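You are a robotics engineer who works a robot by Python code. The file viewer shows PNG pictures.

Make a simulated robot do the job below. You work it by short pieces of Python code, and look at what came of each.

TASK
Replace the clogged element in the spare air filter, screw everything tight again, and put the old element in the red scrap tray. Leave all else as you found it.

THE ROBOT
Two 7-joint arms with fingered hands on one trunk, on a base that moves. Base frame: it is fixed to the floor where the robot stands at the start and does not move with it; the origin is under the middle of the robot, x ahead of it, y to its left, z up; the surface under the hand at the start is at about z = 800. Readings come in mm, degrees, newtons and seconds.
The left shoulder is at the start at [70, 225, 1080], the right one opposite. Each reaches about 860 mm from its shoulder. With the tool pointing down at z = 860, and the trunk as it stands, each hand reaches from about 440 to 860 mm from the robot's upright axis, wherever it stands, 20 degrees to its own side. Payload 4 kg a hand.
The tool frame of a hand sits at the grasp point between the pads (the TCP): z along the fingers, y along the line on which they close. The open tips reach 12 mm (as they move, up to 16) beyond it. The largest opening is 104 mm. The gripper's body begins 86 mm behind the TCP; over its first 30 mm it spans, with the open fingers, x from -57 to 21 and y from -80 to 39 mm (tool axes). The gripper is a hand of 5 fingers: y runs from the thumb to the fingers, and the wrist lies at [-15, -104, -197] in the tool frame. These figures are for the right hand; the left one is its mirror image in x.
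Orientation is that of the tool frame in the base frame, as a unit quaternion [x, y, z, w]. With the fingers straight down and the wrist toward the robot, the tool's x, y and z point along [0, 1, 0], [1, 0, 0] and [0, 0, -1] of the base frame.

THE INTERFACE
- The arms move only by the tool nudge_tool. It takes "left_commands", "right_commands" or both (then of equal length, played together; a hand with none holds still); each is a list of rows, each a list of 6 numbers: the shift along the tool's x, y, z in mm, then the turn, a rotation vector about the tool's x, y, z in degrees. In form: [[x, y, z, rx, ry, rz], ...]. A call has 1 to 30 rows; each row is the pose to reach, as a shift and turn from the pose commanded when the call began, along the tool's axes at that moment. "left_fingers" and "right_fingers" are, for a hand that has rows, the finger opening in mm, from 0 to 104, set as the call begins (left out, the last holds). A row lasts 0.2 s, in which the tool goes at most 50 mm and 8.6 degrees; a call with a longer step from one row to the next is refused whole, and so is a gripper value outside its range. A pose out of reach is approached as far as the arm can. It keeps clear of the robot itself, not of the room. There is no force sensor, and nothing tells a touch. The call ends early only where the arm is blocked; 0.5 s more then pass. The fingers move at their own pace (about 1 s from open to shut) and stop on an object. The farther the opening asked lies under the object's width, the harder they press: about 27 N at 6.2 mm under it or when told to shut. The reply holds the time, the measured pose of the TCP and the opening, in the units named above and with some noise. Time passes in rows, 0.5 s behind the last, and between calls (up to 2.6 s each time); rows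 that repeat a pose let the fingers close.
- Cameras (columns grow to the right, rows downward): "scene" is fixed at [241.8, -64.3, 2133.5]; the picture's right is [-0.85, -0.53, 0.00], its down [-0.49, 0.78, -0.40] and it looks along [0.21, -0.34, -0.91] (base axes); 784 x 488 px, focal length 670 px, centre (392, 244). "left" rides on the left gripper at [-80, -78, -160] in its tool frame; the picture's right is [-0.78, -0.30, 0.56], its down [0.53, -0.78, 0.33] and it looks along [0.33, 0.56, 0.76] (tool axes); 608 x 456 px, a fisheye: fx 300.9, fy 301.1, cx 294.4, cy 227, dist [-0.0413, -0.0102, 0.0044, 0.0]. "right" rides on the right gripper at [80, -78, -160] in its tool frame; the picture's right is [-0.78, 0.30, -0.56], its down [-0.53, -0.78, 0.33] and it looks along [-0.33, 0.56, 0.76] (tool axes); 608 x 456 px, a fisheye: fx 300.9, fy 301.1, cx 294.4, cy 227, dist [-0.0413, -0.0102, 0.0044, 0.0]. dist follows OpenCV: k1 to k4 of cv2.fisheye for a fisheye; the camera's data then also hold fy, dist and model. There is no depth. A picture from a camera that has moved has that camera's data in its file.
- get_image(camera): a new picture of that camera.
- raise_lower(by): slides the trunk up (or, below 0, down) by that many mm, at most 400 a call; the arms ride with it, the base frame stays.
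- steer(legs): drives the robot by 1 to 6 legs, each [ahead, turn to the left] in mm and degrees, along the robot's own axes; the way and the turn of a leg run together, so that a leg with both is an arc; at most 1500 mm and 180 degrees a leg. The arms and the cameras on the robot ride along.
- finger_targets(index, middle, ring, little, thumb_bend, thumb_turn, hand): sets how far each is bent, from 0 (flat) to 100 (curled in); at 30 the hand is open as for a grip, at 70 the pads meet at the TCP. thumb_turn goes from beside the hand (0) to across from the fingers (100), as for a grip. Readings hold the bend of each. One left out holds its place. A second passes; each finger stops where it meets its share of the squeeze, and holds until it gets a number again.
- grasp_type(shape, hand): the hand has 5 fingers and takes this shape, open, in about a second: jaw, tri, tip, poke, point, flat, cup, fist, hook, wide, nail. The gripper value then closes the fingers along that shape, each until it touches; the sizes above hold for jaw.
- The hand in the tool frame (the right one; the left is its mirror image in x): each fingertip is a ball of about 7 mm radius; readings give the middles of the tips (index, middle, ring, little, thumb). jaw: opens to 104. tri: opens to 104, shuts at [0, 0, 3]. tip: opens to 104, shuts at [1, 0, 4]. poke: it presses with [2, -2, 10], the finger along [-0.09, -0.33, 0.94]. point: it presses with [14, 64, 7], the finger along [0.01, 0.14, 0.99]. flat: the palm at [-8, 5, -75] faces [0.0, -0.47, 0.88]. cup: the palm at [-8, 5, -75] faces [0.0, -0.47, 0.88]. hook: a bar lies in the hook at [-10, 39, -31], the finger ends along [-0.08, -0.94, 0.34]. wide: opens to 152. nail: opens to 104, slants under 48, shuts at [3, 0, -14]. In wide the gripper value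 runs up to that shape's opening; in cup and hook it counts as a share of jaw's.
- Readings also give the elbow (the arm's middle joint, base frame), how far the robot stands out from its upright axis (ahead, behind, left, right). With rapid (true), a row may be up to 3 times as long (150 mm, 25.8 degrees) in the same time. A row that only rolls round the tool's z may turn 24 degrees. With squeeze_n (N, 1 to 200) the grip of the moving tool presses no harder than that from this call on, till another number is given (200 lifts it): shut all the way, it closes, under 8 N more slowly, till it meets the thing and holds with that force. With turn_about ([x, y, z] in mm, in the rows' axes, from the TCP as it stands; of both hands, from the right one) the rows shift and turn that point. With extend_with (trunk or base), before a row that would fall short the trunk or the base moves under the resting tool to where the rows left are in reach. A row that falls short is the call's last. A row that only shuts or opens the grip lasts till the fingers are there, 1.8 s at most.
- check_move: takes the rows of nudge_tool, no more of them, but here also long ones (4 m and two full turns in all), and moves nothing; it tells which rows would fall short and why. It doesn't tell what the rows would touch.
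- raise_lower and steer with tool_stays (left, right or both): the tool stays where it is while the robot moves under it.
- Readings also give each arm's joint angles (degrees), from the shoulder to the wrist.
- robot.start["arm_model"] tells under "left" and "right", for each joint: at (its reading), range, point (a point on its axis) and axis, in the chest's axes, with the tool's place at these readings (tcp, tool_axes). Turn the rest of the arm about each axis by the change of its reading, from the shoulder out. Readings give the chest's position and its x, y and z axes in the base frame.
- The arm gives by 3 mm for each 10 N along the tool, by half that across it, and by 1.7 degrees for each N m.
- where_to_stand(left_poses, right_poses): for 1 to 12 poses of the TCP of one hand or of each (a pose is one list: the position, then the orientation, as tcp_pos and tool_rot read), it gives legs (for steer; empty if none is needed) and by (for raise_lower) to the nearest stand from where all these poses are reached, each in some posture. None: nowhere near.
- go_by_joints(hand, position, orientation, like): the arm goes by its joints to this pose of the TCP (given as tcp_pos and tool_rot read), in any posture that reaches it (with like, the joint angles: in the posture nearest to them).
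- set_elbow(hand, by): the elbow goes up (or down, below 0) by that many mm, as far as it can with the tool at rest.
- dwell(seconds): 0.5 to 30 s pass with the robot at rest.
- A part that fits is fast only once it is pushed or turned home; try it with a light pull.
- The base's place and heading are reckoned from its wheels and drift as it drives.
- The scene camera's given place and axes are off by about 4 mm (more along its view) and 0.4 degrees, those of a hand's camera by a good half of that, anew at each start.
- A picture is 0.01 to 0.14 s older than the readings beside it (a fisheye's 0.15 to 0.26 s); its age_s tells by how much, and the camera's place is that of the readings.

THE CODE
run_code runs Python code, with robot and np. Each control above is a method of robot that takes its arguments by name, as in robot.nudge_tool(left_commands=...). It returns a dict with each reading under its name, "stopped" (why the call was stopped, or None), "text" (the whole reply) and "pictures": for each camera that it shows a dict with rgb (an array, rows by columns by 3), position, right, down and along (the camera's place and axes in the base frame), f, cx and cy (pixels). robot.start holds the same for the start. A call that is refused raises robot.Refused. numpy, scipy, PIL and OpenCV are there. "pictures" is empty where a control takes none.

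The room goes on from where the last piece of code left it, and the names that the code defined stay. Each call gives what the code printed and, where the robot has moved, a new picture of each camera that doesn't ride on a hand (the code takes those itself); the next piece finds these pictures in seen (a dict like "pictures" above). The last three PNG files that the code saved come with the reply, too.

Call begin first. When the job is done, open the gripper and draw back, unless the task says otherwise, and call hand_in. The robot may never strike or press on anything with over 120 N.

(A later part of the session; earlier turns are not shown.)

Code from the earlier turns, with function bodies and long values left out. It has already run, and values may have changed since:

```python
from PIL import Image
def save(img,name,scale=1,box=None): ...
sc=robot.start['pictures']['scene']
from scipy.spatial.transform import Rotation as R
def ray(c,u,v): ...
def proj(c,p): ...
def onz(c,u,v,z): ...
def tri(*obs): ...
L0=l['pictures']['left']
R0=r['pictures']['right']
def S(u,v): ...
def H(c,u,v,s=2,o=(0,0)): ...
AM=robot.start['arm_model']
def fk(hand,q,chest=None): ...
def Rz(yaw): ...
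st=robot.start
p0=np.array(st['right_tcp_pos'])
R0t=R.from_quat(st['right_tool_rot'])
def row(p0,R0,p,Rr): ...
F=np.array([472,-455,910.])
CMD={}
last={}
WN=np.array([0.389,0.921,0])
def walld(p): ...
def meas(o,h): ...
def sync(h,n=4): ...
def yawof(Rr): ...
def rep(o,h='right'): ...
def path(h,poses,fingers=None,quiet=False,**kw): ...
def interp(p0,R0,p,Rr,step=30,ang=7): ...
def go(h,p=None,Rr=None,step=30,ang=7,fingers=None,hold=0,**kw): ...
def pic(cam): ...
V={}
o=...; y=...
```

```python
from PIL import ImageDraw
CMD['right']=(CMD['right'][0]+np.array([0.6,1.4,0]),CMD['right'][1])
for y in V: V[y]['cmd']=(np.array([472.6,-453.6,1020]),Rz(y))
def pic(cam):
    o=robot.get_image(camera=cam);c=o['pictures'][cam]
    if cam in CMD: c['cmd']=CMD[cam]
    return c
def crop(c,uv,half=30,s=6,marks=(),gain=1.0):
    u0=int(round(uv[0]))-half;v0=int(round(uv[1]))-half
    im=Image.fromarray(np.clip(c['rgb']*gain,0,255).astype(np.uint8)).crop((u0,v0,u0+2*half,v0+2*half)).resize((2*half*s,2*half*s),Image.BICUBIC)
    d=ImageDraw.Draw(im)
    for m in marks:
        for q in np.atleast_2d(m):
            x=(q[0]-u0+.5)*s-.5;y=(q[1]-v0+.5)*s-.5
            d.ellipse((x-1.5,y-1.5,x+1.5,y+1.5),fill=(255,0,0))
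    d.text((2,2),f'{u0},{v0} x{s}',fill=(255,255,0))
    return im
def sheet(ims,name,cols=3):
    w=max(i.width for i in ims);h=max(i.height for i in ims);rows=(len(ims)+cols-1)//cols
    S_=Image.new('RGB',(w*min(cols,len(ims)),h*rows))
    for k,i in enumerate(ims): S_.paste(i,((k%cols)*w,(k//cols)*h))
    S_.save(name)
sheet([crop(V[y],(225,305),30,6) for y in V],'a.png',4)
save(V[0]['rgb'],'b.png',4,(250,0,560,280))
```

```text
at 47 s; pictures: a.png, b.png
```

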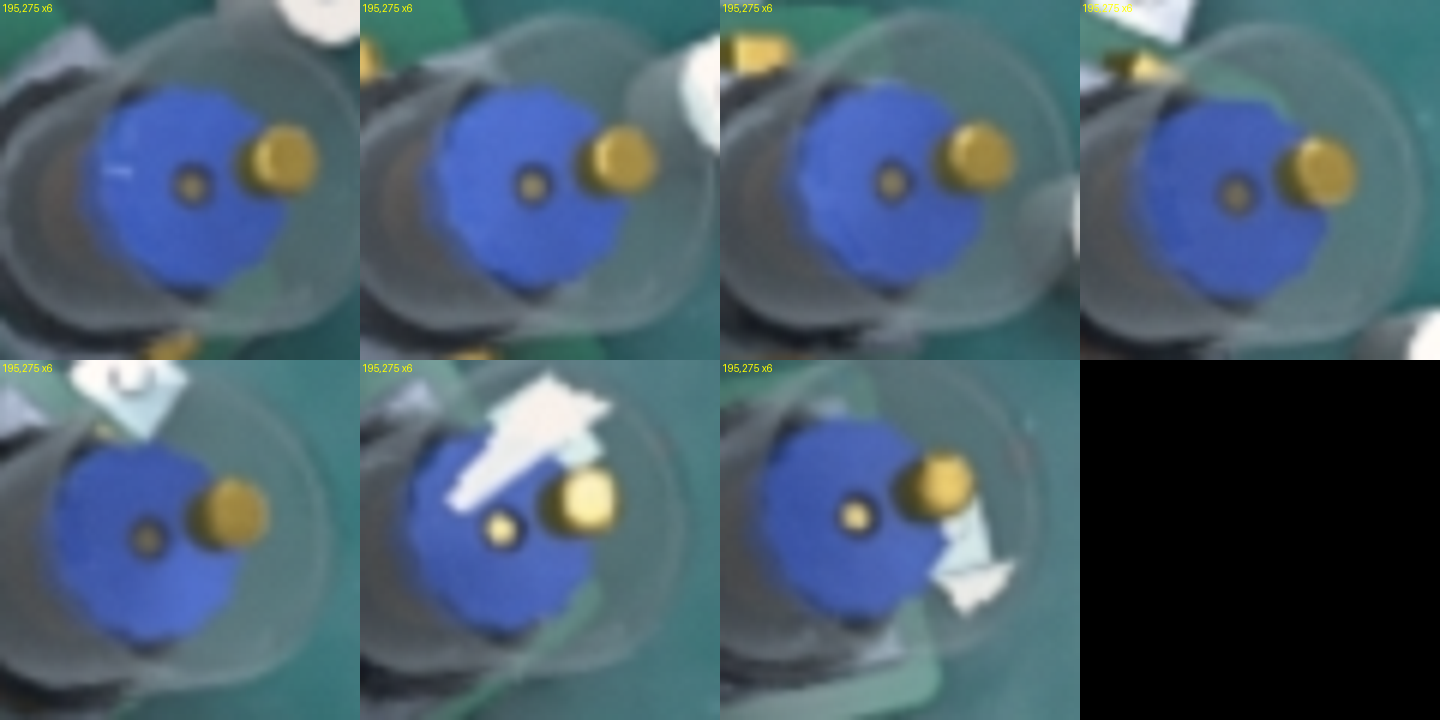

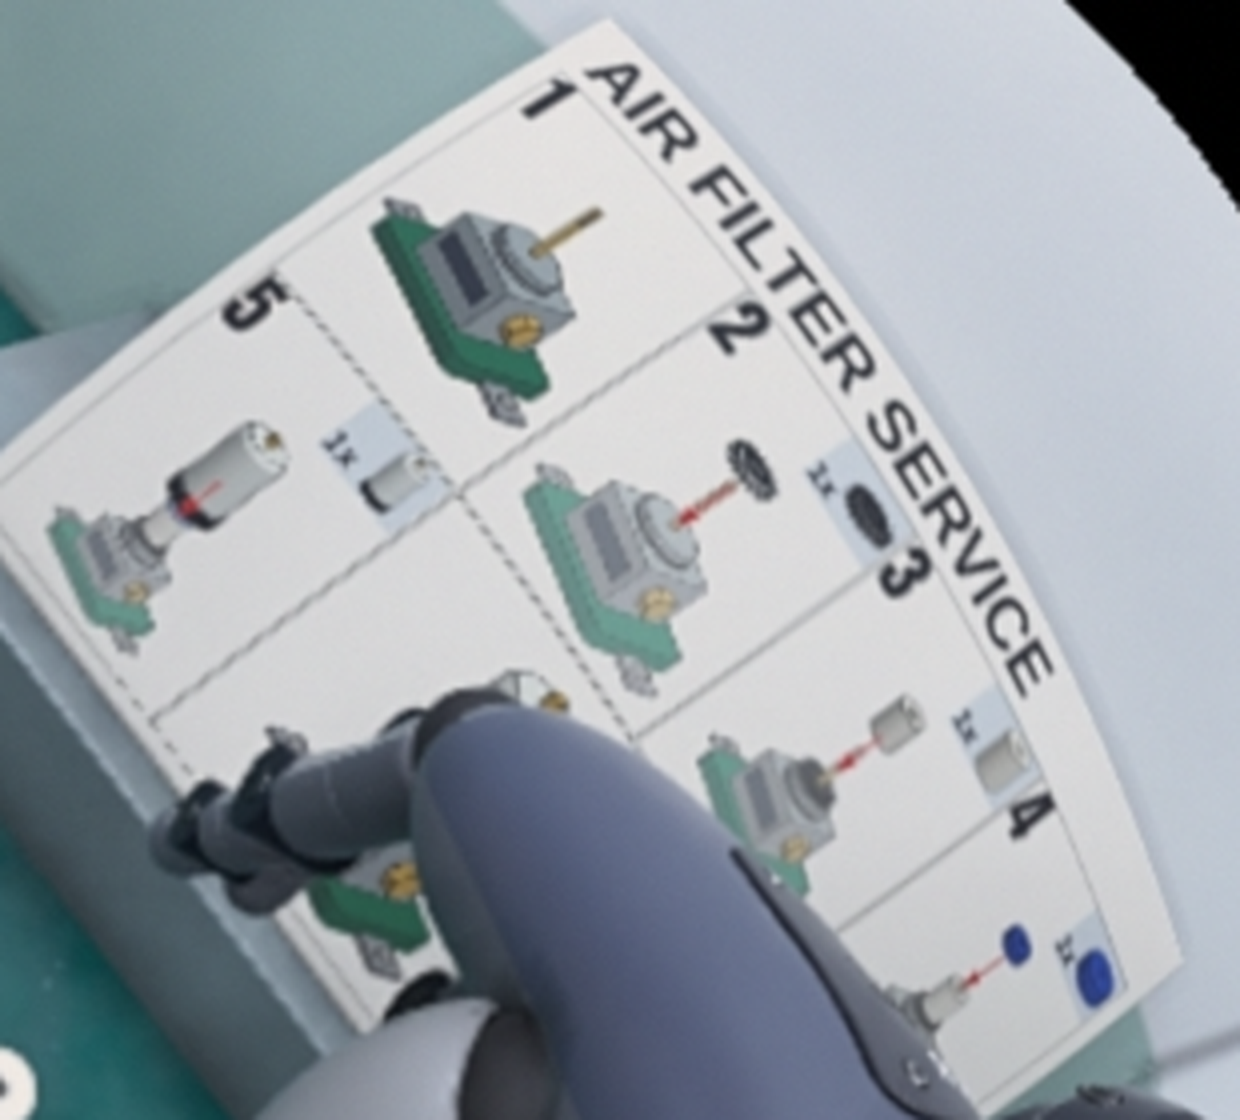

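```python
W=[]
for p,y in [((472,-455,975),120),((472,-455,975),90),((472,-455,975),60),((430,-400,975),60),((520,-400,990),80),((520,-500,990),100),((420,-500,990),100),((472,-455,1060),90)]:
    o=go('right',p,Rz(y),hold=2);robot.dwell(seconds=0.5);W.append(pic('right'))
from scipy.optimize import least_squares
CH=np.array([0,0,1280.])
camL=np.array([-80,-78,-160.]);alL=np.array([0.33,0.56,0.76])
def solveL(C,T,dirt,q0):
    rng=np.array(AM['left']['range']);mid=rng.mean(1);hw=(rng[:,1]-rng[:,0])/2
    dirt=np.array(dirt)/np.linalg.norm(dirt);d=(T-C)/np.linalg.norm(T-C)
    def f(q):
        p,M,pts=fk('left',q);p=p+CH
        hp=np.array([[58,41,-12],[-28,41,-12],[58,-52,-12],[58,41,-100],[58,-52,-129],[-28,-52,-129]])@M.T+p
        return np.r_[(p+M@camL-C)*0.3,(M@dirt-d)*100,((q-mid)/hw)**3*3,np.maximum(0,850-hp[:,2])]
    s=least_squares(f,q0);return s
best=[]
rs=np.random.RandomState(0)
for k in range(25):
    q0=np.array(last['left_joint angles'])+rs.randn(7)*(0 if k==0 else 50)
    s=solveL(np.array([298,-309,930.]),np.array([472,-455,885.]),(-0.15,0.5,0.85),q0)
    p,M,pts=fk('left',s.x)
    if s.cost<8: print(k,round(s.cost,2),s.x,p+CH,'elbow',pts[3]+CH,'wrist',pts[5]+CH,np.round(M.T*10).ravel())
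```

```text
right t=49 p=[ 469.8 -455.   973.5] err=[-2.2  0.  -1.5] rerr=[-0.3 -0.1  0. ] yaw=120.0 open=102.5 elbow=[ 311.4 -434.5 1367.2] wall=276 
right t=51 p=[ 472.4 -455.3  975.2] err=[ 0.4 -0.3  0.2] rerr=[ 0.1 -0.1  0.1] yaw=90.1 open=102.5 elbow=[ 269.  -472.8 1378.1] wall=224 
right t=53 p=[ 471.5 -455.2  975.4] err=[-0.5 -0.2  0.4] rerr=[ 0.2  0.2 -0.1] yaw=59.9 open=102.5 elbow=[ 227.  -490.3 1399.5] wall=192 
right t=54 p=[ 427.4 -398.7  975.5] err=[-2.6  1.3  0.5] rerr=[ 0.   0.1 -0.1] yaw=59.9 open=102.5 elbow=[ 205.4 -489.9 1420. ] wall=184 
right t=57 p=[ 519.3 -398.6  986.6] err=[-0.7  1.4 -3.4] rerr=[-0.1  0.   0. ] yaw=80.0 open=102.5 elbow=[ 288.9 -447.1 1389.4] wall=256 
right t=58 p=[ 518.4 -452.2  988.9] err=[-1.6 47.8 -1.1] rerr=[ 0.1 -0.3 -9. ] yaw=91.0 open=102.5 elbow=[ 302.5 -442.  1362.1] wall=266 
right t=60 p=[ 419.9 -439.6  989. ] err=[-0.1 60.4 -1. ] rerr=[ 0.  -0.2 -9.1] yaw=90.9 open=102.5 elbow=[ 230.4 -476.  1413.8] wall=206 
right t=62 p=[ 478.3 -402.9 1057.7] err=[ 6.3 52.1 -2.3] rerr=[-0.1  0.  -8.9] yaw=81.1 open=102.5 elbow=[ 234.7 -461.6 1440.7] wall=221 
9 4.85 [ 29.8 -22.1 -79.9  51.4 109.8  42.5 -86.8] [ 489.1 -329.5  897.7] elbow [ 221.2   83.  1022.8] wrist [ 310.1 -205.3  948.4] [ 5.  8.  1.  5. -4.  8.  7. -3. -6.]
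16 4.37 [ 34.3 -21.6 -85.5  53.7 -63.6 -45.2  83.9] [ 490.9 -332.7  915.2] elbow [ 239.9   85.2 1033.4] wrist [ 310.8 -208.8  962.6] [ 5.  8.  3.  4. -6.  7.  7. -3. -6.]
20 4.85 [ 29.8 -22.1 -79.9  51.4 109.8  42.5 -86.8] [ 489.1 -329.5  897.7] elbow [ 221.2   83.  1022.8] wrist [ 310.1 -205.3  948.4] [ 5.  8.  1.  5. -4.  8.  7. -3. -6.]
at 63 s; pictures: scene
```

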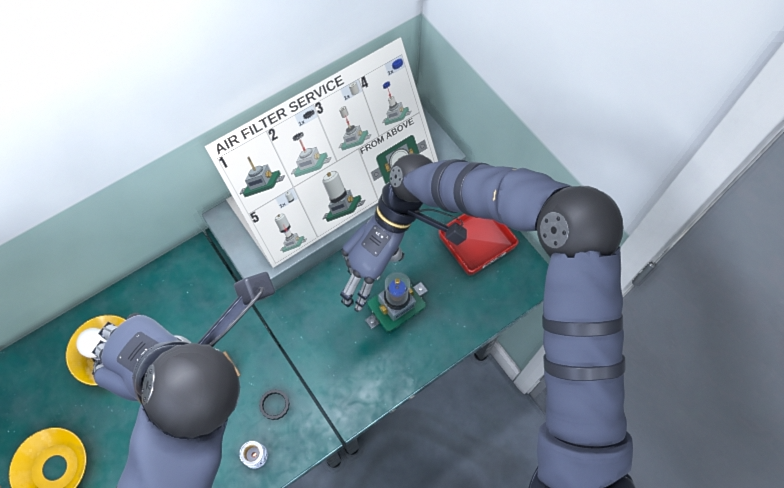

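```python
print(o['text'])
print(sync('right',8),CMD['right'][0],yawof(CMD['right'][1]),np.degrees((CMD['right'][1]*Rz(yawof(CMD['right'][1])).inv()).as_rotvec()))
for c in W[5:]: c.pop('cmd',None)
class Halt(Exception): pass
def path(h,poses,fingers=None,quiet=False,tol=7,**kw):
    o=None
    for i in range(0,len(poses),30):
        ch=poses[i:i+30];p0,R0=CMD[h]
        rows=[[float(x) for x in row(p0,R0,p,Rr)] for p,Rr in ch]
        a={h+'_commands':rows}
        if fingers is not None and i==0: a[h+'_fingers']=fingers
        o=robot.nudge_tool(**a,**kw);last.update(o)
        CMD[h]=(np.array(ch[-1][0],float),ch[-1][1])
        p,Rr=meas(o,h)
        extra=[k for k in o if 'short' in k]
        if o['stopped'] or extra or 'short' in o['text'] or np.linalg.norm(p-CMD[h][0])>tol or np.degrees((Rr*CMD[h][1].inv()).magnitude())>4.5:
            rep(o,h);print(o['text']);raise Halt()
    if not quiet: rep(o,h)
    return o
def ik(h,p,Rr,q0,ch,w=3):
    rng=np.array(AM[h]['range']);mid=rng.mean(1);hw=(rng[:,1]-rng[:,0])/2
    def f(q):
        pp,M,pts=fk(h,q)
        return np.r_[(pp+ch-p),np.degrees((R.from_matrix(M)*Rr.inv()).as_rotvec())*3,((q-mid)/hw)**3*w]
    return least_squares(f,q0)
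for zc in (1180,1280):
  ch=np.array([0,0,zc])
  sols=[]
  for k in range(14):
    s=ik('right',np.array([472,-455,900.]),Rz(45),rs.uniform(-100,100,7)*[.5,.5,1,.4,1,.7,1]+[50,60,0,80,0,0,0],ch)
    if s.cost<6 and not any(np.abs(s.x-x).max()<8 for x in sols):
        sols.append(s.x);e=fk('right',s.x)[2][3]+ch
        print(zc,round(s.cost,2),s.x,e,round(walld(e)))
```

```text
time_s: 62.3
left_tcp_pos: [538.9, -92.0, 1405.2]
left_tool_rot: [0.707, 0.707, 0.0, 0.0]
left_opening: 103.5
left_shape: jaw
left_bend: [30.0, 30.0, 30.0, 30.0, 30.0, 97.0]
left_fingertips: [[-6.0, 58.0, 3.3], [11.1, 58.8, 4.6], [27.8, 59.8, 0.1], [42.6, 57.3, -18.7], [0.3, -59.2, 2.4]]
left_joint angles: [125.1, -3.0, -78.7, 60.9, -97.3, 99.0, -116.9]
left_elbow: [339.0, 191.1, 1470.8]
right_tcp_pos: [478.3, -402.9, 1057.7]
right_tool_rot: [0.078, 0.997, -0.001, 0.0]
right_opening: 102.5
right_shape: tri
right_bend: [31.0, 30.0, 95.0, 96.0, 30.0, 97.0]
right_fingertips: [[8.5, 55.7, 4.7], [-9.1, 59.9, 3.9], [-25.2, -7.6, -55.2], [-37.0, -8.2, -61.4], [-0.9, -58.7, 2.3]]
right_joint angles: [-40.1, 134.8, -4.6, 85.7, 5.0, 58.7, 63.6]
right_elbow: [234.7, -461.6, 1440.7]
right joints allow a turn about the tool's z of: [230.0, -360.0]
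trunk travel left (down, up): [-775.0, 165.0]
robot x, y, heading: [0.2, 1.4, -0.1]
stands out: [615.0, 270.0, 308.0, 573.0]
chest position: [0.7, -1.2, 1279.5]
chest axes: [[1.0, 0.0, -0.0001], [0.0, 1.0, 0.0006], [0.0001, -0.0006, 1.0]]
[0. 0. 0.] [ 478.4 -402.6 1057.7] 81.05317817159889 [-0.1  0.   0. ]
1180 0.4 [  5.3  74.2  -4.2  93.  100.2 -64.9 -46.4] [  98.2 -542.  1091.3] 94
1180 2.11 [-37.9  99.4  15.6  93.  131.1 -42.2 -59.7] [ 121.4 -549.5 1215.2] 96
1180 4.16 [ 104.8    5.2  120.3   93.   -80.2  -86.9 -142.7] [ 388.7 -272.1 1254. ] 456
1180 0.86 [ 47.   86.3 -59.   93.  -64.5  51.5 128.5] [ 105.1 -553.1 1161.5] 87
1180 2.8 [108.6   7.6 124.3  93.   95.7  82.3  36.7] [ 381.6 -284.6 1272.8] 441
1180 1.0 [-32.4 110.7  -1.3  93.  -25.9  34.8 104.8] [ 149.2 -533.6 1267.9] 122
1280 0.27 [  4.3  63.5  -8.   85.5  93.3 -60.8 -54.5] [ 100.8 -519.  1132.4] 116
1280 3.14 [ 91.7   8.1 126.1  85.5 109.3  83.2  34.2] [ 394.6 -287.3 1278. ] 444
1280 0.53 [ 42.   79.7 -66.8  85.5 -60.5  41.  118.1] [ 127.2 -546.3 1228.4] 101
at 67 s; pictures: scene
```

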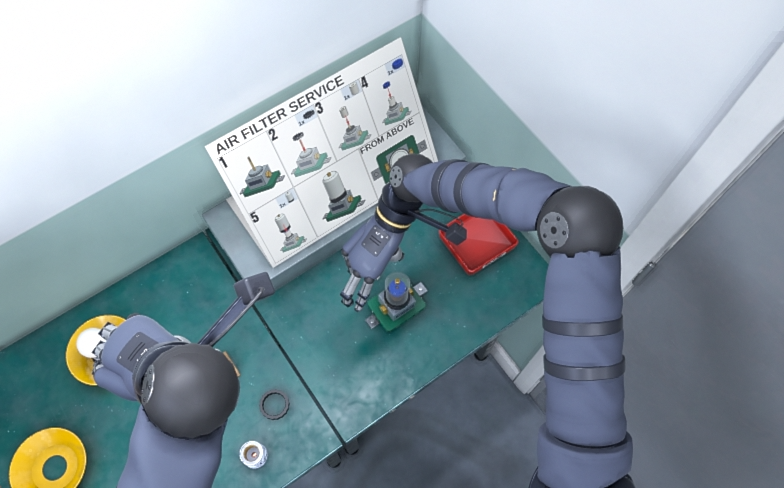

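```python
def chk(h,poses,txt=True):
    p0,R0=CMD[h]
    o=getattr(robot,'check_move')(**{h+'_commands':[[float(x) for x in row(p0,R0,p,Rr)] for p,Rr in poses]})
    t=o['text'].split('\n')[0]
    if txt: print(t[:400])
    return 'every row' in t
for z in (915,870):
    chk('right',[(np.array([472,-455,z]),Rz(y)) for y in (80,100,120,140,160)])
    chk('right',[(np.array([472,-455,z]),Rz(y)) for y in (80,60,40,20,0,-20,-40)])
chk('right',[(np.array([550,-488,900]),Rz(60)),(np.array([550,-488,810]),Rz(60)),(np.array([550,-488,810]),Rz(40))])
chk('right',[(np.array([430,-665,1000]),Rz(40)),(np.array([430,-665,830]),Rz(20)),(np.array([430,-665,830]),Rz(0))])
chk('right',[(np.array([340,-510,1000]),Rz(60)),(np.array([340,-510,860]),Rz(60))])
chk('right',[(np.array([385,-400,1000]),Rz(60)),(np.array([385,-400,800]),Rz(60))])
for az in (105,125):
  C=np.array([472+250*np.cos(np.radians(az)),-455+250*np.sin(np.radians(az)),935.])
  for dt in [(-0.15,0.5,0.85),(0,0.8,0.6)]:
    sols=[]
    for k in range(10):
        q0=np.array([40,0,-70,60,0,0,0])+rs.randn(7)*[30,20,30,10,90,50,90]
        s=solveL(C,np.array([472,-455,885.]),dt,q0)
        p,M,pts=fk('left',s.x)
        if s.cost<6 and not any(np.abs(s.x-x).max()<8 for x in sols):
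            sols.append(s.x);print(az,dt,round(s.cost,2),s.x,p+CH,'elbow',pts[3]+CH,'wrist',pts[5]+CH,np.round(M.T*10).ravel())
```

```text
right hand would fall short: row 1, 2, 3, 4, 5 (row 1: joint 1 at its end (1 is at the shoulder); short by 6.0 mm and 0.0 degrees; another posture of the arm reaches the last pose; with extend_with the robot looks for a place from which the rows are in reach)
right hand would fall short: row 1 (row 1: joint 1 at its end (1 is at the shoulder); short by 6.0 mm and 0.0 degrees; another posture of the arm reaches the last pose; with extend_with the robot looks for a place from which the rows are in reach)
right hand would fall short: row 1, 2, 3, 4, 5 (row 1: joint 1 at its end (1 is at the shoulder); short by 52.0 mm and 0.0 degrees; another posture of the arm reaches the last pose; with extend_with the robot looks for a place from which the rows are in reach)
right hand would fall short: row 1, 2, 3 (row 1: joint 1 at its end (1 is at the shoulder); short by 52.0 mm and 0.0 degrees; another posture of the arm reaches the last pose; with extend_with the robot looks for a place from which the rows are in reach)
right hand would fall short: row 1, 2, 3 (row 1: joint 1 at its end (1 is at the shoulder); short by 63.0 mm and 6.0 degrees; another posture of the arm reaches the last pose; with extend_with the robot looks for a place from which the rows are in reach)
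right hand would fall short: row 2, 3 (row 2: joint 1 at its end (1 is at the shoulder); short by 109.0 mm and 13.0 degrees; another posture of the arm reaches the last pose; with extend_with the robot looks for a place from which the rows are in reach)
every row is in reach
every row is in reach
105 (-0.15, 0.5, 0.85) 2.64 [ 49.5 -14.9 -84.6  60.3 -12.    6.9 -29.6] [ 468.  -384.1 1006.7] elbow [ 309.8  121.2 1077.7] wrist [ 400.8 -172.3 1032. ] [ 0. -0. 10. -7. -7. -0.  7. -7. -0.]
105 (0, 0.8, 0.6) 3.39 [ 50.2 -18.3 -85.4  57.  -21.  -18.2 -15.5] [ 535.9 -354.   975.3] elbow [ 307.1  102.7 1085. ] wrist [ 395.6 -191.3 1037.6] [ 1. -2. 10. -4. -9. -1.  9. -3. -2.]
105 (0, 0.8, 0.6) 5.01 [ 54.6 -22.1 -88.   33.9 -87.2   8.7 110.1] [ 552.1 -328.7  875.3] elbow [ 313.5   82.4 1108.1] wrist [ 471.3 -163.5 1002.6] [ 9.  1.  5. -1. -9.  4.  5. -3. -8.]
125 (-0.15, 0.5, 0.85) 2.39 [ 40.1 -13.2 -83.6  61.  -64.4 -26.2  79.9] [ 507.5 -327.6  934. ] elbow [ 275.8  130.2 1039.5] wrist [ 364.9 -161.2  978.9] [ 7.  6.  4.  1. -7.  7.  7. -4. -6.]
125 (-0.15, 0.5, 0.85) 2.78 [ 34.8 -13.9 -78.5  55.7 107.2  24.1 -76. ] [ 506.5 -318.6  893.9] elbow [ 253.5  126.7 1023.3] wrist [ 366.5 -152.3  946.5] [ 7.  7.  1.  4. -5.  7.  5. -5. -7.]
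125 (0, 0.8, 0.6) 2.83 [ 42.6 -15.8 -84.4  55.4  -8.3 -27.2  41.6] [ 491.1 -311.4  846.7] elbow [ 282.7  115.9 1051.8] wrist [ 380.6 -170.   980.2] [ 8.  5.  2.  4. -8.  4.  4. -2. -9.]
at 67 s; pictures: scene
```

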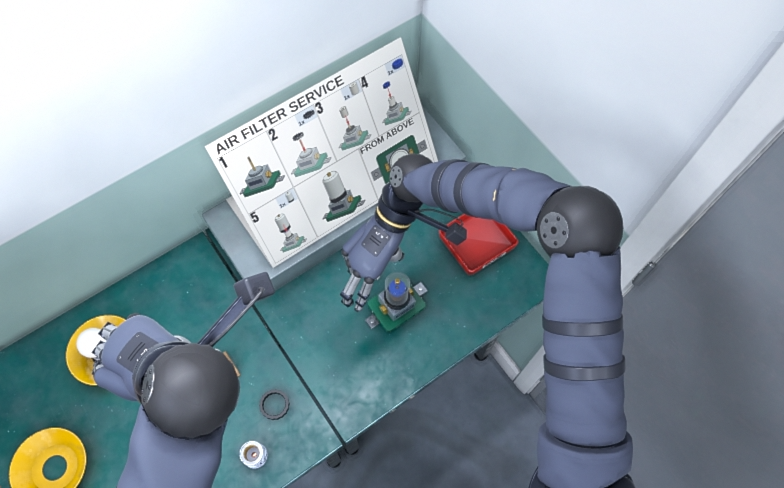

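```python
print('legs',onz(sc,334,459,0),onz(sc,352,447,0),onz(sc,482,352,0))
def evalstand(b,th,zc,verbose=False):
    Rb=R.from_euler('z',th,degrees=True);ch=np.array([b[0],b[1],zc])
    out=[]
    for nm,P,ys in [('F',(472,-455,900),(-20,20,60,100)),('new',(550,-488,810),(20,)),('bowl',(340,-510,860),(20,)),('nut',(385,-400,800),(20,)),('tray',(430,-665,830),(-20,))]:
        q=np.array([42,60,-50,85,-60,60,118.])
        for y in ys:
            s=ik('right',Rb.inv().apply(np.array(P)-ch),Rb.inv()*Rz(y+th+23),q,np.zeros(3));q=s.x
            e=Rb.apply(fk('right',q)[2][3])+ch
            out.append((nm,y,round(s.cost,1),int(walld(e)),int(q[3])))
            if verbose: print(nm,y,q,e)
    return out
for b,th in [((0,0),0),((120,60),-23),((190,60),-23),((180,120),-35),((220,100),-35),((150,30),-10),((150,60),0)]:
    print(b,th,evalstand(b,th,1230))
```

```text
legs [ 511.1 -161.7    0. ] [ 484.1 -220.2    0. ] [ 290.  -692.5    0. ]
(0, 0) 0 [('F', -20, np.float64(0.8), 97, 107), ('F', 20, np.float64(1.8), 137, 90), ('F', 60, np.float64(4.6), 195, 71), ('F', 100, np.float64(8.9), 252, 57), ('new', 20, np.float64(0.4), 165, 56), ('bowl', 20, np.float64(0.1), 76, 96), ('nut', 20, np.float64(0.8), 81, 103), ('tray', -20, np.float64(0.6), 85, 63)]
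(120, 60) -23 [('F', -20, np.float64(0.2), 129, 110), ('F', 20, np.float64(0.1), 137, 96), ('F', 60, np.float64(0.7), 159, 77), ('F', 100, np.float64(2.4), 198, 60), ('new', 20, np.float64(1.2), 183, 66), ('bowl', 20, np.float64(0.6), 102, 98), ('nut', 20, np.float64(2.4), 229, 107), ('tray', -20, np.float64(3.8), 130, 65)]
(190, 60) -23 [('F', -20, np.float64(2.2), 156, 120), ('F', 20, np.float64(2.1), 173, 106), ('F', 60, np.float64(3.7), 190, 89), ('F', 100, np.float64(6.9), 229, 76), ('new', 20, np.float64(1.3), 171, 80), ('bowl', 20, np.float64(0.2), 133, 102), ('nut', 20, np.float64(4.3), 139, 114), ('tray', -20, np.float64(3.1), 138, 73)]
(180, 120) -35 [('F', -20, np.float64(0.1), 199, 103), ('F', 20, np.float64(0.1), 206, 90), ('F', 60, np.float64(0.7), 225, 68), ('F', 100, np.float64(2.6), 266, 45), ('new', 20, np.float64(1.4), 250, 57), ('bowl', 20, np.float64(0.9), 174, 88), ('nut', 20, np.float64(2.4), 298, 101), ('tray', -20, np.float64(3.9), 213, 48)]
(220, 100) -35 [('F', -20, np.float64(0.2), 185, 112), ('F', 20, np.float64(0.1), 190, 99), ('F', 60, np.float64(0.6), 203, 81), ('F', 100, np.float64(2.2), 227, 63), ('new', 20, np.float64(1.9), 221, 71), ('bowl', 20, np.float64(0.8), 171, 95), ('nut', 20, np.float64(2.5), 309, 108), ('tray', -20, np.float64(64.6), 253, 63)]
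(150, 30) -10 [('F', -20, np.float64(0.6), 117, 122), ('F', 20, np.float64(0.6), 137, 108), ('F', 60, np.float64(0.3), 128, 93), ('F', 100, np.float64(1.2), 158, 83), ('new', 20, np.float64(0.6), 149, 82), ('bowl', 20, np.float64(0.2), 126, 105), ('nut', 20, np.float64(0.4), 119, 115), ('tray', -20, np.float64(0.4), 118, 76)]
(150, 60) 0 [('F', -20, np.float64(0.6), 187, 116), ('F', 20, np.float64(0.2), 190, 101), ('F', 60, np.float64(0.2), 190, 87), ('F', 100, np.float64(1.3), 200, 82), ('new', 20, np.float64(0.1), 197, 74), ('bowl', 20, np.float64(0.4), 201, 94), ('nut', 20, np.float64(0.2), 191, 108), ('tray', -20, np.float64(0.1), 187, 62)]
at 67 s; pictures: none, as the robot has not moved
```

```python
def solveL2(b,th,zc,C,T,dirt,q0):
    Rb=R.from_euler('z',th,degrees=True).as_matrix();ch=np.array([b[0],b[1],zc])
    rng=np.array(AM['left']['range']);mid=rng.mean(1);hw=(rng[:,1]-rng[:,0])/2
    dirt=np.array(dirt)/np.linalg.norm(dirt);d=(T-C)/np.linalg.norm(T-C)
    def pose(q):
        p,M,pts=fk('left',q);return Rb@p+ch,Rb@M,pts@Rb.T+ch
    def f(q):
        p,M,pts=pose(q)
        hp=np.array([[58,41,-12],[-28,41,-12],[58,-52,-12],[58,41,-100],[58,-52,-129],[-28,-52,-129]])@M.T+p
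        return np.r_[(p+M@camL-C)*0.3,(M@dirt-d)*100,((q-mid)/hw)**3*3,np.maximum(0,850-hp[:,2])]
    s=least_squares(f,q0);return s,pose(s.x)
b,th,zc=(190,90),-28,1230
print(evalstand(b,th,zc,True))
for az in (115,135):
  C=np.array([472+240*np.cos(np.radians(az)),-455+240*np.sin(np.radians(az)),925.])
  for dt in [(-0.15,0.5,0.85),(-0.1,0.75,0.65)]:
    sols=[]
    for k in range(10):
        q0=np.array([40,0,-70,60,0,0,0])+rs.randn(7)*[30,20,30,10,90,50,90]
        s,(p,M,pts)=solveL2(b,th,zc,C,np.array([472,-455,885.]),dt,q0)
        if s.cost<6 and not any(np.abs(s.x-x).max()<8 for x in sols):
            sols.append(s.x);print(az,dt,round(s.cost,2),s.x,p,'elbow',pts[3],'wrist',pts[5],np.round(M.T*10).ravel())
```

```text
F -20 [ 35.6  73.2 -52.  113.4  46.5 -52.5  43.6] [  65.6 -451.1 1147.4]
F 20 [ 26.9  68.4 -35.2  99.8  85.9 -53.1 -27.1] [  69.7 -443.5 1119.8]
F 60 [ 46.7  61.8 -51.2  81.5 107.1 -74.9 -75.5] [ 129.9 -453.7 1122.9]
F 100 [  69.5   52.7  -79.8   65.6  115.7  -93.3 -112.7] [ 208.2 -458.  1158. ]
new 20 [ 59.5  55.9 -83.   71.6 -74.   36.3 136.4] [ 177.6 -454.9 1130. ]
bowl 20 [ 12.8  90.7 -45.2  96.7 -53.1  32.9 114.7] [   5.2 -440.3 1223.5]
nut 20 [-67.1 120.1   6.1 108.8  92.6  10.9 -11.3] [ 155.6 -468.5 1277. ]
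tray -20 [ 66.4  69.2 -95.7  64.1 -72.3  25.3 161.2] [ 113.7 -465.6 1174.1]
[('F', -20, np.float64(0.2), 165, 113), ('F', 20, np.float64(0.2), 173, 99), ('F', 60, np.float64(0.7), 187, 81), ('F', 100, np.float64(2.3), 214, 65), ('new', 20, np.float64(1.3), 205, 71), ('bowl', 20, np.float64(0.4), 151, 96), ('nut', 20, np.float64(5.4), 184, 108), ('tray', -20, np.float64(3.4), 170, 64)]
115 (-0.15, 0.5, 0.85) 0.91 [ 32.1  -0.9 -79.   85.2 -54.9 -48.7  72.4] [ 535.7 -339.8  906.7] elbow [503.6 150.2 953. ] wrist [ 424.8 -150.2  949.1] [ 8.  5.  2.  2. -6.  8.  5. -6. -6.]
115 (-0.1, 0.75, 0.65) 0.97 [ 34.7  -1.6 -79.6  85.6 -29.1 -55.8  56.5] [ 530.9 -322.7  853.7] elbow [512.3 141.  961.5] wrist [ 427.7 -157.9  964.1] [ 9.  5.  2.  3. -8.  5.  4. -4. -8.]
115 (-0.1, 0.75, 0.65) 5.7 [ 22.7 -25.4 -87.9  56.6 -78.1 -41.4 -86.5] [ 342.7 -427.9  951.9] elbow [381.9  62.3 963.3] wrist [ 268.  -221.5  908.7] [-9. -3. -1.  3. -6. -8.  1. -8.  6.]
115 (-0.1, 0.75, 0.65) 5.9 [ 19.7 -25.6 -83.9  56.6  97.3  38.5  92.7] [ 342.6 -427.9  951.9] elbow [369.8  67.7 958.6] wrist [ 268.  -221.5  908.7] [-9. -3. -1.  3. -6. -8.  1. -8.  6.]
135 (-0.15, 0.5, 0.85) 3.19 [ 17.2 -14.6 -75.8  75.  107.7  68.7 -94.7] [ 489.  -322.5  882. ] elbow [396.  120.2 931.1] wrist [ 321.9 -181.5  928.9] [ 6.  8.  0.  5. -4.  8.  6. -5. -6.]
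135 (-0.15, 0.5, 0.85) 2.71 [ 22.2 -13.8 -80.1  76.9 -67.2 -72.1  76.5] [ 491.9 -323.5  898. ] elbow [419.6 112.2 938.9] wrist [ 323.4 -183.1  942. ] [ 6.  8.  2.  4. -5.  8.  7. -4. -6.]
135 (-0.1, 0.75, 0.65) 2.94 [ 24.6 -14.5 -79.7  78.6 -46.  -77.2  63.2] [ 482.3 -310.4  853.7] elbow [428.1 103.  945.6] wrist [ 329.  -190.8  964.2] [ 6.  7.  2.  5. -7.  5.  5. -2. -8.]
135 (-0.1, 0.75, 0.65) 4.58 [  18.9  -15.8  -74.    78.6  128.1   72.7 -120.8] [ 482.3 -310.4  853.7] elbow [400.6 110.2 936.4] wrist [ 328.9 -190.8  964.1] [ 6.  7.  2.  5. -7.  5.  5. -2. -8.]
at 67 s; pictures: none, as the robot has not moved
```

```python
o=go('right',[470,-380,1170],Rz(40))
o=robot.steer(legs=[[0,25],[210,0]]);print(o['text'])
```

```text
right t=68 p=[ 470.2 -380.1 1172.8] err=[ 0.2 -0.1  2.8] rerr=[-0.  -0.4 -0.2] yaw=39.8 open=102.5 elbow=[ 131.  -442.5 1521.4] wall=198 
time_s: 71.5
left_tcp_pos: [717.8, 225.9, 1407.2]
left_tool_rot: [0.542, 0.84, 0.002, 0.001]
left_opening: 103.8
left_shape: jaw
left_bend: [30.0, 30.0, 30.0, 30.0, 30.0, 97.0]
left_fingertips: [[-6.0, 58.0, 3.3], [11.1, 58.8, 4.6], [27.8, 59.8, 0.1], [42.6, 57.3, -18.7], [0.3, -59.2, 2.4]]
left_joint angles: [125.0, -2.9, -78.7, 61.1, -97.3, 99.0, -116.8]
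left_elbow: [421.6, 401.2, 1469.4]
right_tcp_pos: [775.1, -65.6, 1174.2]
right_tool_rot: [0.224, 0.975, 0.002, 0.002]
right_opening: 102.5
right_shape: tri
right_bend: [31.0, 30.0, 95.0, 96.0, 30.0, 97.0]
right_fingertips: [[8.5, 55.7, 4.7], [-9.1, 59.9, 3.9], [-25.2, -7.6, -55.2], [-37.0, -8.2, -61.4], [-0.9, -58.7, 2.3]]
right_joint angles: [-9.1, 139.7, -15.9, 107.0, 0.0, 35.5, 109.0]
right_elbow: [494.5, -261.5, 1523.3]
trunk travel left (down, up): [-775.0, 165.0]
robot x, y, heading: [191.4, 87.5, 24.3]
stands out: [610.0, 270.0, 308.0, 522.0]
chest position: [190.4, 87.9, 1280.5]
chest axes: [[0.9109, 0.4126, 0.0032], [-0.4126, 0.9109, 0.0002], [-0.0028, -0.0015, 1.0]]
at 72 s; pictures: scene
```

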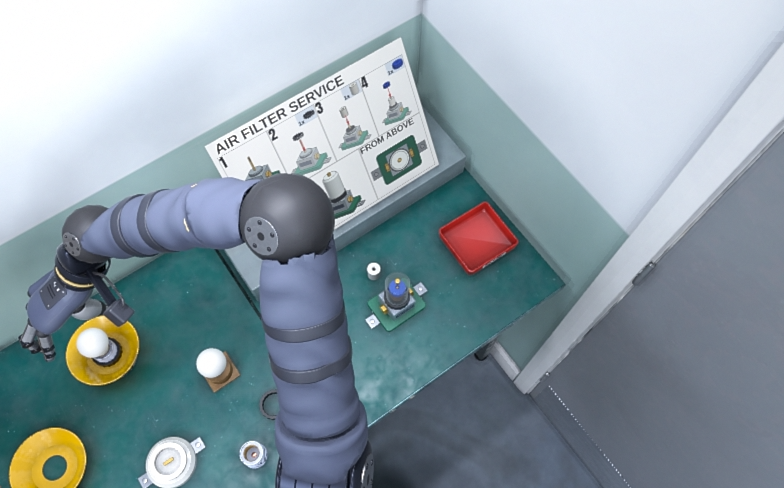

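```python
o=robot.steer(legs=[[0,-52]]);print(o['robot x, y, heading'],o['stopped'],o['right_tcp_pos'],o['left_tcp_pos'])
def body(o):
    x,y,h=o['robot x, y, heading'];return np.array(o['chest position']),R.from_euler('z',h,degrees=True)
ch,Rb=body(o)
P=np.array([470,-430,1120.]);Rt=Rz(15)
s=ik('right',Rb.inv().apply(P-ch),Rb.inv()*Rt,np.array([40,62,-45,100,80,-60,-20.]),np.zeros(3));print(s.x,s.cost,Rb.apply(fk('right',s.x)[2][3])+ch)
q0=np.array(o['right_joint angles'])
for t in np.linspace(0,1,9):
    p,M,pts=fk('right',q0+(s.x-q0)*t);print(Rb.apply(p)+ch,Rb.apply(pts[3])+ch,int(walld(Rb.apply(pts[3])+ch)),int(walld(Rb.apply(p)+ch)))
```

```text
[191.9, 89.8, -27.0] None [435.7, -463.8, 1173.0] [630.4, -237.9, 1405.2]
[ 61.5  80.3 -51.4 110.7  98.1 -65.3 -14.3] 0.4664217510678828 [  68.5 -460.9 1256.7]
[ 439.3 -462.4 1172.1] [ 107.3 -362.6 1521.7] 262 299
[ 462.5 -512.1 1210.9] [  58.9 -373.  1496.5] 234 263
[ 462.  -565.7 1238.2] [  21.  -383.7 1462.1] 209 213
[ 447.3 -609.2 1240.4] [  -4.1 -395.4 1421.8] 189 167
[ 433.9 -629.4 1216.3] [ -15.3 -408.2 1379. ] 173 144
[ 433.1 -618.3 1177.4] [ -12.4 -422.  1337.8] 161 154
[ 445.3 -575.3 1140.6] [   3.8 -436.  1301.6] 154 198
[ 461.7 -508.1 1119.8] [  31.6 -449.4 1273.8] 153 266
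[ 470. -430. 1120.] [  68.5 -460.9 1256.7] 157 341
at 74 s; pictures: scene
```

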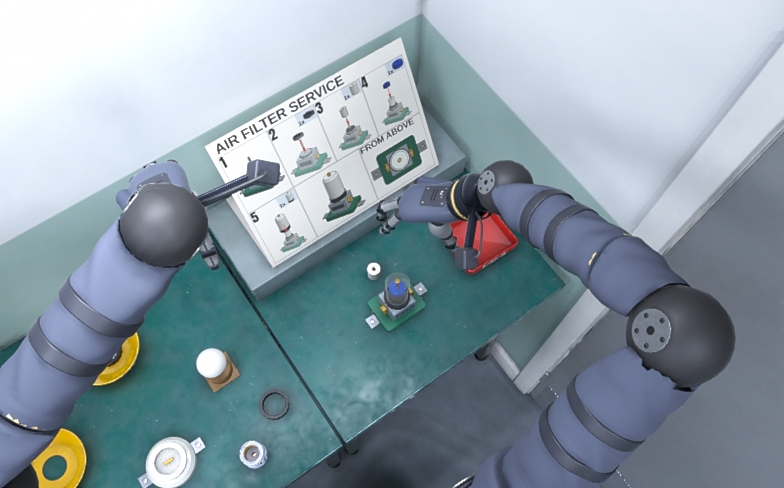

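```python
sync('right',3)
o=go('right',[490,-330,1150],Rz(10))
ch,Rb=body(o)
P=np.array([500,-340,1120.]);Rt=Rz(15)
s=ik('right',Rb.inv().apply(P-ch),Rb.inv()*Rt,np.array([40,62,-45,100,80,-60,-20.]),np.zeros(3));print(s.x,s.cost)
q0=np.array(o['right_joint angles']);print(q0)
for t in np.linspace(0,1,9):
    p,M,pts=fk('right',q0+(s.x-q0)*t);c=Rb.apply(p+M@[80,-78,-160])+ch
    print(Rb.apply(p)+ch,c,int(walld(Rb.apply(pts[3])+ch)),int(walld(Rb.apply(p)+ch)),int(walld(c)))
```

```text
right t=78 p=[ 491.6 -328.8 1148.9] err=[ 1.6  1.2 -1.1] rerr=[ 0.  -0.2  0.1] yaw=10.1 open=102.5 elbow=[ 152.3 -344.1 1543.4] wall=297 
[ 73.3  72.9 -63.8 121.7  87.3 -64.4   6.3] 0.742515171733485
[-14.8 147.    1.2 125.3 -15.2  13.3 141.4]
[ 491.9 -328.3 1150. ] [ 400.6 -263.6 1309.9] 296 444 468
[ 507.5 -392.6 1207.6] [ 383.5 -306.  1330.8] 256 390 422
[ 498.3 -459.  1246.5] [ 369.9 -343.6 1337.5] 221 326 382
[ 476.9 -512.3 1253.2] [ 363.5 -374.  1331.2] 193 268 351
[ 461.8 -538.4 1228.4] [ 366.7 -391.3 1314.5] 171 238 337
[ 463.9 -528.8 1186.9] [ 379.2 -389.1 1293.5] 157 248 344
[ 480.3 -484.4 1148. ] [ 395.6 -365.1 1277.2] 151 295 372
[ 497.  -415.8 1124.9] [ 406.2 -325.4 1272.1] 154 365 413
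[ 500. -340. 1120.] [ 404.  -282.9 1280. ] 164 436 451
at 78 s; pictures: scene
```

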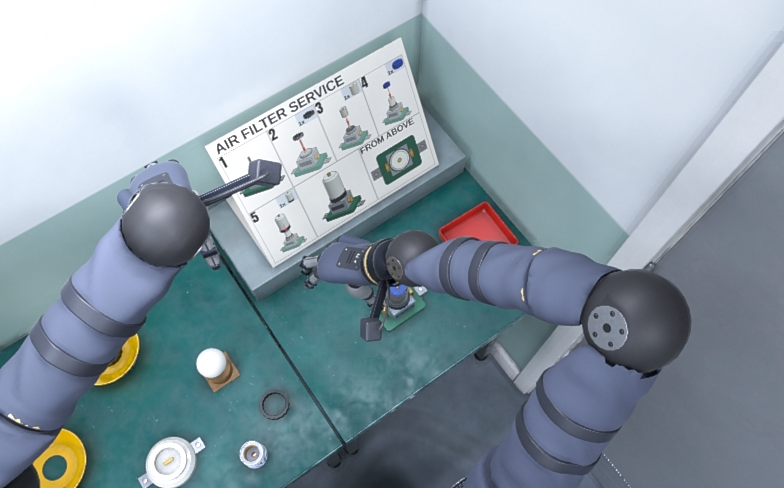

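```python
try:
    o=robot.go_by_joints(hand='right',position=[float(x) for x in P],orientation=[float(x) for x in Rt.as_quat()],like=[float(x) for x in s.x])
    print(o['text']);CMD['right']=(P,Rt);rep(o)
    for z in (915,870):
        chk('right',[(np.array([472,-455,z]),Rz(y)) for y in (15,40,60,80,100,120,140,160)])
        chk('right',[(np.array([472,-455,z]),Rz(y)) for y in (15,0,-20,-40,-60,-80,-100)])
    chk('right',[(np.array([550,-488,900]),Rz(15)),(np.array([550,-488,810]),Rz(15)),(np.array([550,-488,810]),Rz(40))])
    chk('right',[(np.array([430,-665,1000]),Rz(0)),(np.array([430,-665,830]),Rz(-20))])
    chk('right',[(np.array([340,-510,1000]),Rz(15)),(np.array([340,-510,860]),Rz(15))])
    chk('right',[(np.array([385,-400,1000]),Rz(15)),(np.array([385,-400,800]),Rz(15))])
except robot.Refused as e: print(e)
```

```text
time_s: 81.1
left_tcp_pos: [630.4, -238.4, 1404.5]
left_tool_rot: [0.854, 0.521, 0.0, 0.0]
left_opening: 103.8
left_shape: jaw
left_bend: [30.0, 30.0, 30.0, 30.0, 30.0, 97.0]
left_fingertips: [[-6.0, 58.0, 3.3], [11.1, 58.8, 4.6], [27.8, 59.8, 0.1], [42.6, 57.3, -18.7], [0.3, -59.2, 2.4]]
left_joint angles: [124.6, -2.6, -78.8, 62.1, -97.5, 98.8, -116.1]
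left_elbow: [582.3, 104.9, 1476.6]
right_tcp_pos: [499.6, -338.5, 1120.3]
right_tool_rot: [0.607, 0.794, 0.0, -0.002]
right_opening: 102.5
right_shape: tri
right_bend: [31.0, 30.0, 95.0, 96.0, 30.0, 97.0]
right_fingertips: [[8.5, 55.7, 4.7], [-9.1, 59.9, 3.9], [-25.2, -7.6, -55.2], [-37.0, -8.2, -61.4], [-0.9, -58.7, 2.3]]
right_joint angles: [68.7, 72.0, -59.0, 121.5, 86.5, -65.6, 5.9]
right_elbow: [114.9, -472.7, 1252.3]
trunk travel left (down, up): [-775.0, 165.0]
robot x, y, heading: [191.9, 89.8, -27.0]
stands out: [614.0, 270.0, 308.0, 608.0]
chest position: [194.8, 89.9, 1284.6]
chest axes: [[0.889, -0.4579, -0.0003], [0.4579, 0.889, 0.0003], [0.0001, -0.0004, 1.0]]
right t=81 p=[ 499.6 -338.5 1120.3] err=[-0.4  1.5  0.3] rerr=[0.1 0.2 0.2] yaw=15.2 open=102.5 elbow=[ 114.9 -472.7 1252.3] wall=164 
every row is in reach
every row is in reach
every row is in reach
every row is in reach
every row is in reach
every row is in reach
every row is in reach
every row is in reach
at 81 s; pictures: scene
```

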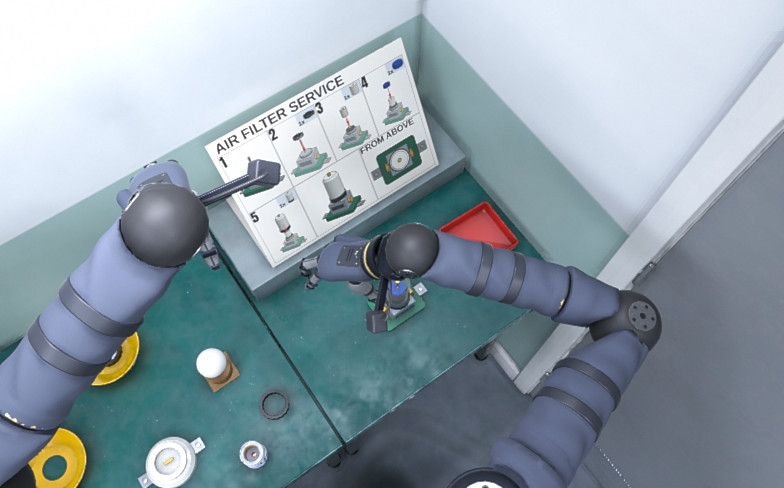

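```python
o=go('right',[472,-455,1060],Rz(15))
def solveL3(C,T,dirt,q0):
    ch,Rb_=body(last);Rb=Rb_.as_matrix()
    rng=np.array(AM['left']['range']);mid=rng.mean(1);hw=(rng[:,1]-rng[:,0])/2
    dirt=np.array(dirt)/np.linalg.norm(dirt);d=(T-C)/np.linalg.norm(T-C)
    def pose(q):
        p,M,pts=fk('left',q);return Rb@p+ch,Rb@M,pts@Rb.T+ch
    def f(q):
        p,M,pts=pose(q)
        hp=np.array([[58,41,-12],[-28,41,-12],[58,-52,-12],[-28,-52,-12],[58,41,-100],[58,-52,-129],[-28,-52,-129]])@M.T+p
        dd=np.linalg.norm(hp[:,:2]-T[:2],axis=1)
        return np.r_[(p+M@camL-C)*0.3,(M@dirt-d)*30,((q-mid)/hw)**3*3,np.maximum(0,850-hp[:,2]),np.maximum(0,150-dd)*.3,max(0,1040-pts[3][2])*.1]
    s=least_squares(f,q0);return s,pose(s.x)
cands=[]
for az in (115,128):
  C=np.array([472+255*np.cos(np.radians(az)),-455+255*np.sin(np.radians(az)),925.])
  for dt in [(-0.15,0.5,0.85),(-0.1,0.75,0.65)]:
    sols=[]
    for k in range(8):
        q0=np.array([40,0,-70,60,0,0,0])+rs.randn(7)*[30,20,30,10,90,50,90]
        s,(p,M,pts)=solveL3(C,np.array([472,-455,885.]),dt,q0)
        if s.cost<6 and not any(np.abs(s.x-x).max()<8 for x in sols):
            sols.append(s.x);cands.append((s.x,p,M));print(len(cands)-1,az,dt,round(s.cost,2),s.x,p,'elbow',pts[3],'wrist',pts[5],np.round(M.T*10).ravel())
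```

```text
right t=83 p=[ 470.5 -454.7 1060. ] err=[-1.5  0.3  0. ] rerr=[ 0.3  0.  -0. ] yaw=15.0 open=102.5 elbow=[  67.5 -458.8 1254.4] wall=159
at 83 s; pictures: scene
```

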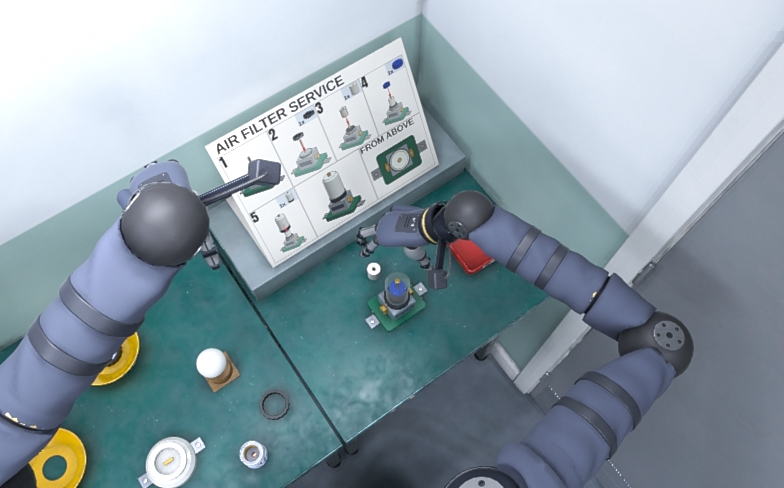

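```python
cands=[]
for az in (110,125):
  C=np.array([472+260*np.cos(np.radians(az)),-455+260*np.sin(np.radians(az)),930.])
  for dt in [(-0.15,0.5,0.85),(-0.1,0.75,0.65)]:
    sols=[]
    for k in range(6):
        q0=np.array([40,0,-70,60,0,0,0])+rs.randn(7)*[30,20,30,10,90,50,90]
        s,(p,M,pts)=solveL3(C,np.array([472,-455,885.]),dt,q0)
        if s.cost<25 and not any(np.abs(s.x-x).max()<8 for x in sols):
            sols.append(s.x);cands.append((s.x,p,M));print(len(cands)-1,az,dt,round(s.cost,2),s.x,p,'elbow',pts[3],'wrist',pts[5],np.round(M.T*10).ravel())
```

```text
0 110 (-0.15, 0.5, 0.85) 22.14 [-13.5 -35.2 -13.6  79.5 -80.3  13.9  42.9] [ 550.6 -298.1  884. ] elbow [ 232.4  105.2 1020.6] wrist [ 435.3 -112.4  931.5] [ 8.  6. -0.  4. -5.  8.  4. -6. -6.]
1 110 (-0.15, 0.5, 0.85) 12.15 [  42.2    2.7 -101.2   79.4  127.6   62.5  -69.9] [ 550.9 -298.6  884.2] elbow [ 552.6  155.3 1037.2] wrist [ 436.1 -112.4  931.1] [ 8.  6. -0.  4. -5.  8.  4. -6. -6.]
2 110 (-0.15, 0.5, 0.85) 11.43 [  42.4    2.7 -101.3   79.5  -51.9  -62.6  109.8] [ 550.9 -298.3  883.7] elbow [ 553.4  154.8 1038. ] wrist [ 436.1 -112.4  931.8] [ 8.  6. -0.  4. -5.  8.  4. -6. -6.]
3 110 (-0.1, 0.75, 0.65) 19.04 [  35.2  -20.7 -113.9   60.7  111.1   46.6  109. ] [ 303.7 -387.3  953.1] elbow [ 448.1   63.4 1033.1] wrist [ 281.2 -168.7  911.4] [-10.  -1.  -2.   2.  -6.  -8.  -1.  -8.   6.]
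4 110 (-0.1, 0.75, 0.65) 11.67 [ 42.2   2.4 -93.6  85.9 -29.9 -62.2  62.5] [ 556.7 -283.3  877.3] elbow [ 553.6  152.6 1039.1] wrist [ 435.3 -129.6  985.4] [ 8.  4.  4.  2. -8.  5.  6. -3. -8.]
5 110 (-0.1, 0.75, 0.65) 22.55 [-13.3 -35.2 -21.2  85.9 -18.5 -16.1 -45.7] [ 556.4 -283.   877.4] elbow [ 232.1  103.1 1022. ] wrist [ 434.7 -129.5  985.3] [ 8.  4.  4.  2. -8.  5.  6. -3. -8.]
6 125 (-0.15, 0.5, 0.85) 13.37 [  41.1   -7.8 -109.3   76.5  -44.   -87.3  108.7] [ 507.8 -283.4  883.6] elbow [ 515.8  107.3 1035.8] wrist [ 349.1 -133.3  931.9] [ 6.  8. -0.  5. -4.  8.  6. -5. -6.]
7 125 (-0.15, 0.5, 0.85) 23.41 [ -18.9  -30.7  -31.    77.  -144.   -23.2  112. ] [ 507.  -281.9  882.2] elbow [ 212.9  134.1 1015.6] wrist [ 347.8 -133.6  934.3] [ 6.  8. -0.  5. -4.  7.  6. -5. -7.]
8 125 (-0.15, 0.5, 0.85) 20.33 [-20.4 -33.2 -27.7  76.5  22.2  22.3 -56.6] [ 507.3 -283.   883.8] elbow [ 204.2  125.9 1024.5] wrist [ 348.1 -133.3  931.7] [ 6.  8. -0.  5. -4.  8.  6. -5. -6.]
9 125 (-0.15, 0.5, 0.85) 16.8 [ 20.2 -33.5 -94.2  47.5 -56.5 -44.4 -74.4] [ 312.6 -434.7  940.8] elbow [ 349.2   40.8 1036.1] wrist [ 219.7 -232.9  966.5] [-9. -4.  3. -1. -4. -9.  5. -8.  4.]
10 125 (-0.15, 0.5, 0.85) 14.54 [  40.6   -7.7 -108.7   76.4  135.1   87.   -71.3] [ 507.9 -283.6  884. ] elbow [ 514.3  108.9 1034. ] wrist [ 349.1 -133.3  931.3] [ 6.  8. -0.  5. -4.  8.  6. -5. -6.]
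11 125 (-0.1, 0.75, 0.65) 13.36 [  41.1   -7.5 -100.9   82.8  -29.2  -85.8   70.3] [ 509.5 -267.4  877.3] elbow [ 518.6  107.2 1037.7] wrist [ 352.7 -150.1  985.5] [ 7.  6.  4.  4. -8.  5.  6. -1. -8.]
12 125 (-0.1, 0.75, 0.65) 22.74 [ -19.8  -33.6  -34.1   82.8   85.    25.5 -143.5] [ 508.9 -267.2  877.8] elbow [ 205.2  121.9 1026. ] wrist [ 351.2 -149.   983.5] [ 7.  6.  4.  4. -7.  5.  6. -2. -8.]
at 83 s; pictures: none, as the robot has not moved
```

```python
qL,pL,ML=cands[4];RL=R.from_matrix(ML)
ch,Rb=body(last)
Pm=pL+np.array([-20,60,240])
s=ik('left',Rb.inv().apply(Pm-ch),Rb.inv()*RL,qL,np.zeros(3),w=1);print(s.x,s.cost)
q0=np.array(last['left_joint angles']);ok=True
for t in np.linspace(0,1,9):
    p,M,pts=fk('left',q0+(s.x-q0)*t);c=Rb.apply(p+M@camL)+ch;pw=Rb.apply(p)+ch
    nn=np.array([.921,-.389,0]);print(pw,c,Rb.apply(pts[3])+ch,int(pw@nn),int(c@nn))
print('back wall',onz(sc,205,228,790)@nn,onz(sc,100,292,790)@nn)
```

```text
[ 46.3   2.  -70.9 123.6 -11.2 -91.2  28.5] 0.2576273635231538
[ 632.5 -235.6 1405.3] [ 526.6 -271.3 1565.3] [ 582.6  106.  1474.6] 674 590
[ 546.  -323.1 1349. ] [ 518.6 -290.5 1539.4] [ 609.6   96.1 1426.6] 628 590
[ 451.  -364.9 1349.2] [ 533.4 -289.6 1509.3] [ 629.    90.  1374.5] 557 603
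[ 401.2 -372.3 1390.2] [ 562.  -280.4 1451.7] [ 640.2   88.1 1319.6] 514 626
[ 417.4 -364.1 1427.2] [ 573.8 -266.7 1363.2] [ 643.1   90.5 1263.7] 526 632
[ 478.1 -351.1 1417.2] [ 545.7 -245.1 1267.9] [ 637.4   97.2 1208.2] 576 597
[ 539.1 -330.2 1345.8] [ 483.4 -214.3 1199.1] [ 623.5  108.1 1154.9] 624 528
[ 562.5 -290.5 1233.1] [ 415.  -178.7 1171. ] [ 601.7  123.1 1105.4] 631 451
[ 536.7 -223.3 1117.3] [ 366.1 -144.8 1170.5] [ 572.8  141.7 1060.9] 581 393
back wall 1002.3238414764979 997.8764574671875
at 83 s; pictures: none, as the robot has not moved
```

```python
robot.grasp_type(shape='fist',hand='left')
o=robot.go_by_joints(hand='left',position=[float(x) for x in Pm],orientation=[float(x) for x in RL.as_quat()],like=[float(x) for x in s.x])
last.update(o);CMD['left']=(Pm,RL);rep(o,'left');print(o['left_joint angles'])
o=go('left',pL+[-10,25,110],RL);print(o['left_joint angles'])
c=pic('left');save(c['rgb'],'l.png',2)
```

```text
left t=89 p=[ 537.9 -223.9 1117.2] err=[ 1.2 -0.6 -0.1] rerr=[ 0.1 -0.2  0.1] yaw=-75.6 open=0.0 elbow=[ 626.4  136.8 1133.4] wall=925 
[62.5, 6.3, -82.0, 123.7, -2.1, -93.5, 45.8]
left t=90 p=[ 545.8 -257.3  988.1] err=[-0.9  1.   0.8] rerr=[ 0.2 -0.3  0.1] yaw=-75.6 open=0.0 elbow=[ 600.1  154.9 1084.8] wall=931 
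[52.9, 6.5, -92.8, 106.9, -16.7, -77.5, 55.1]
at 90 s; pictures: scene, l.png
```

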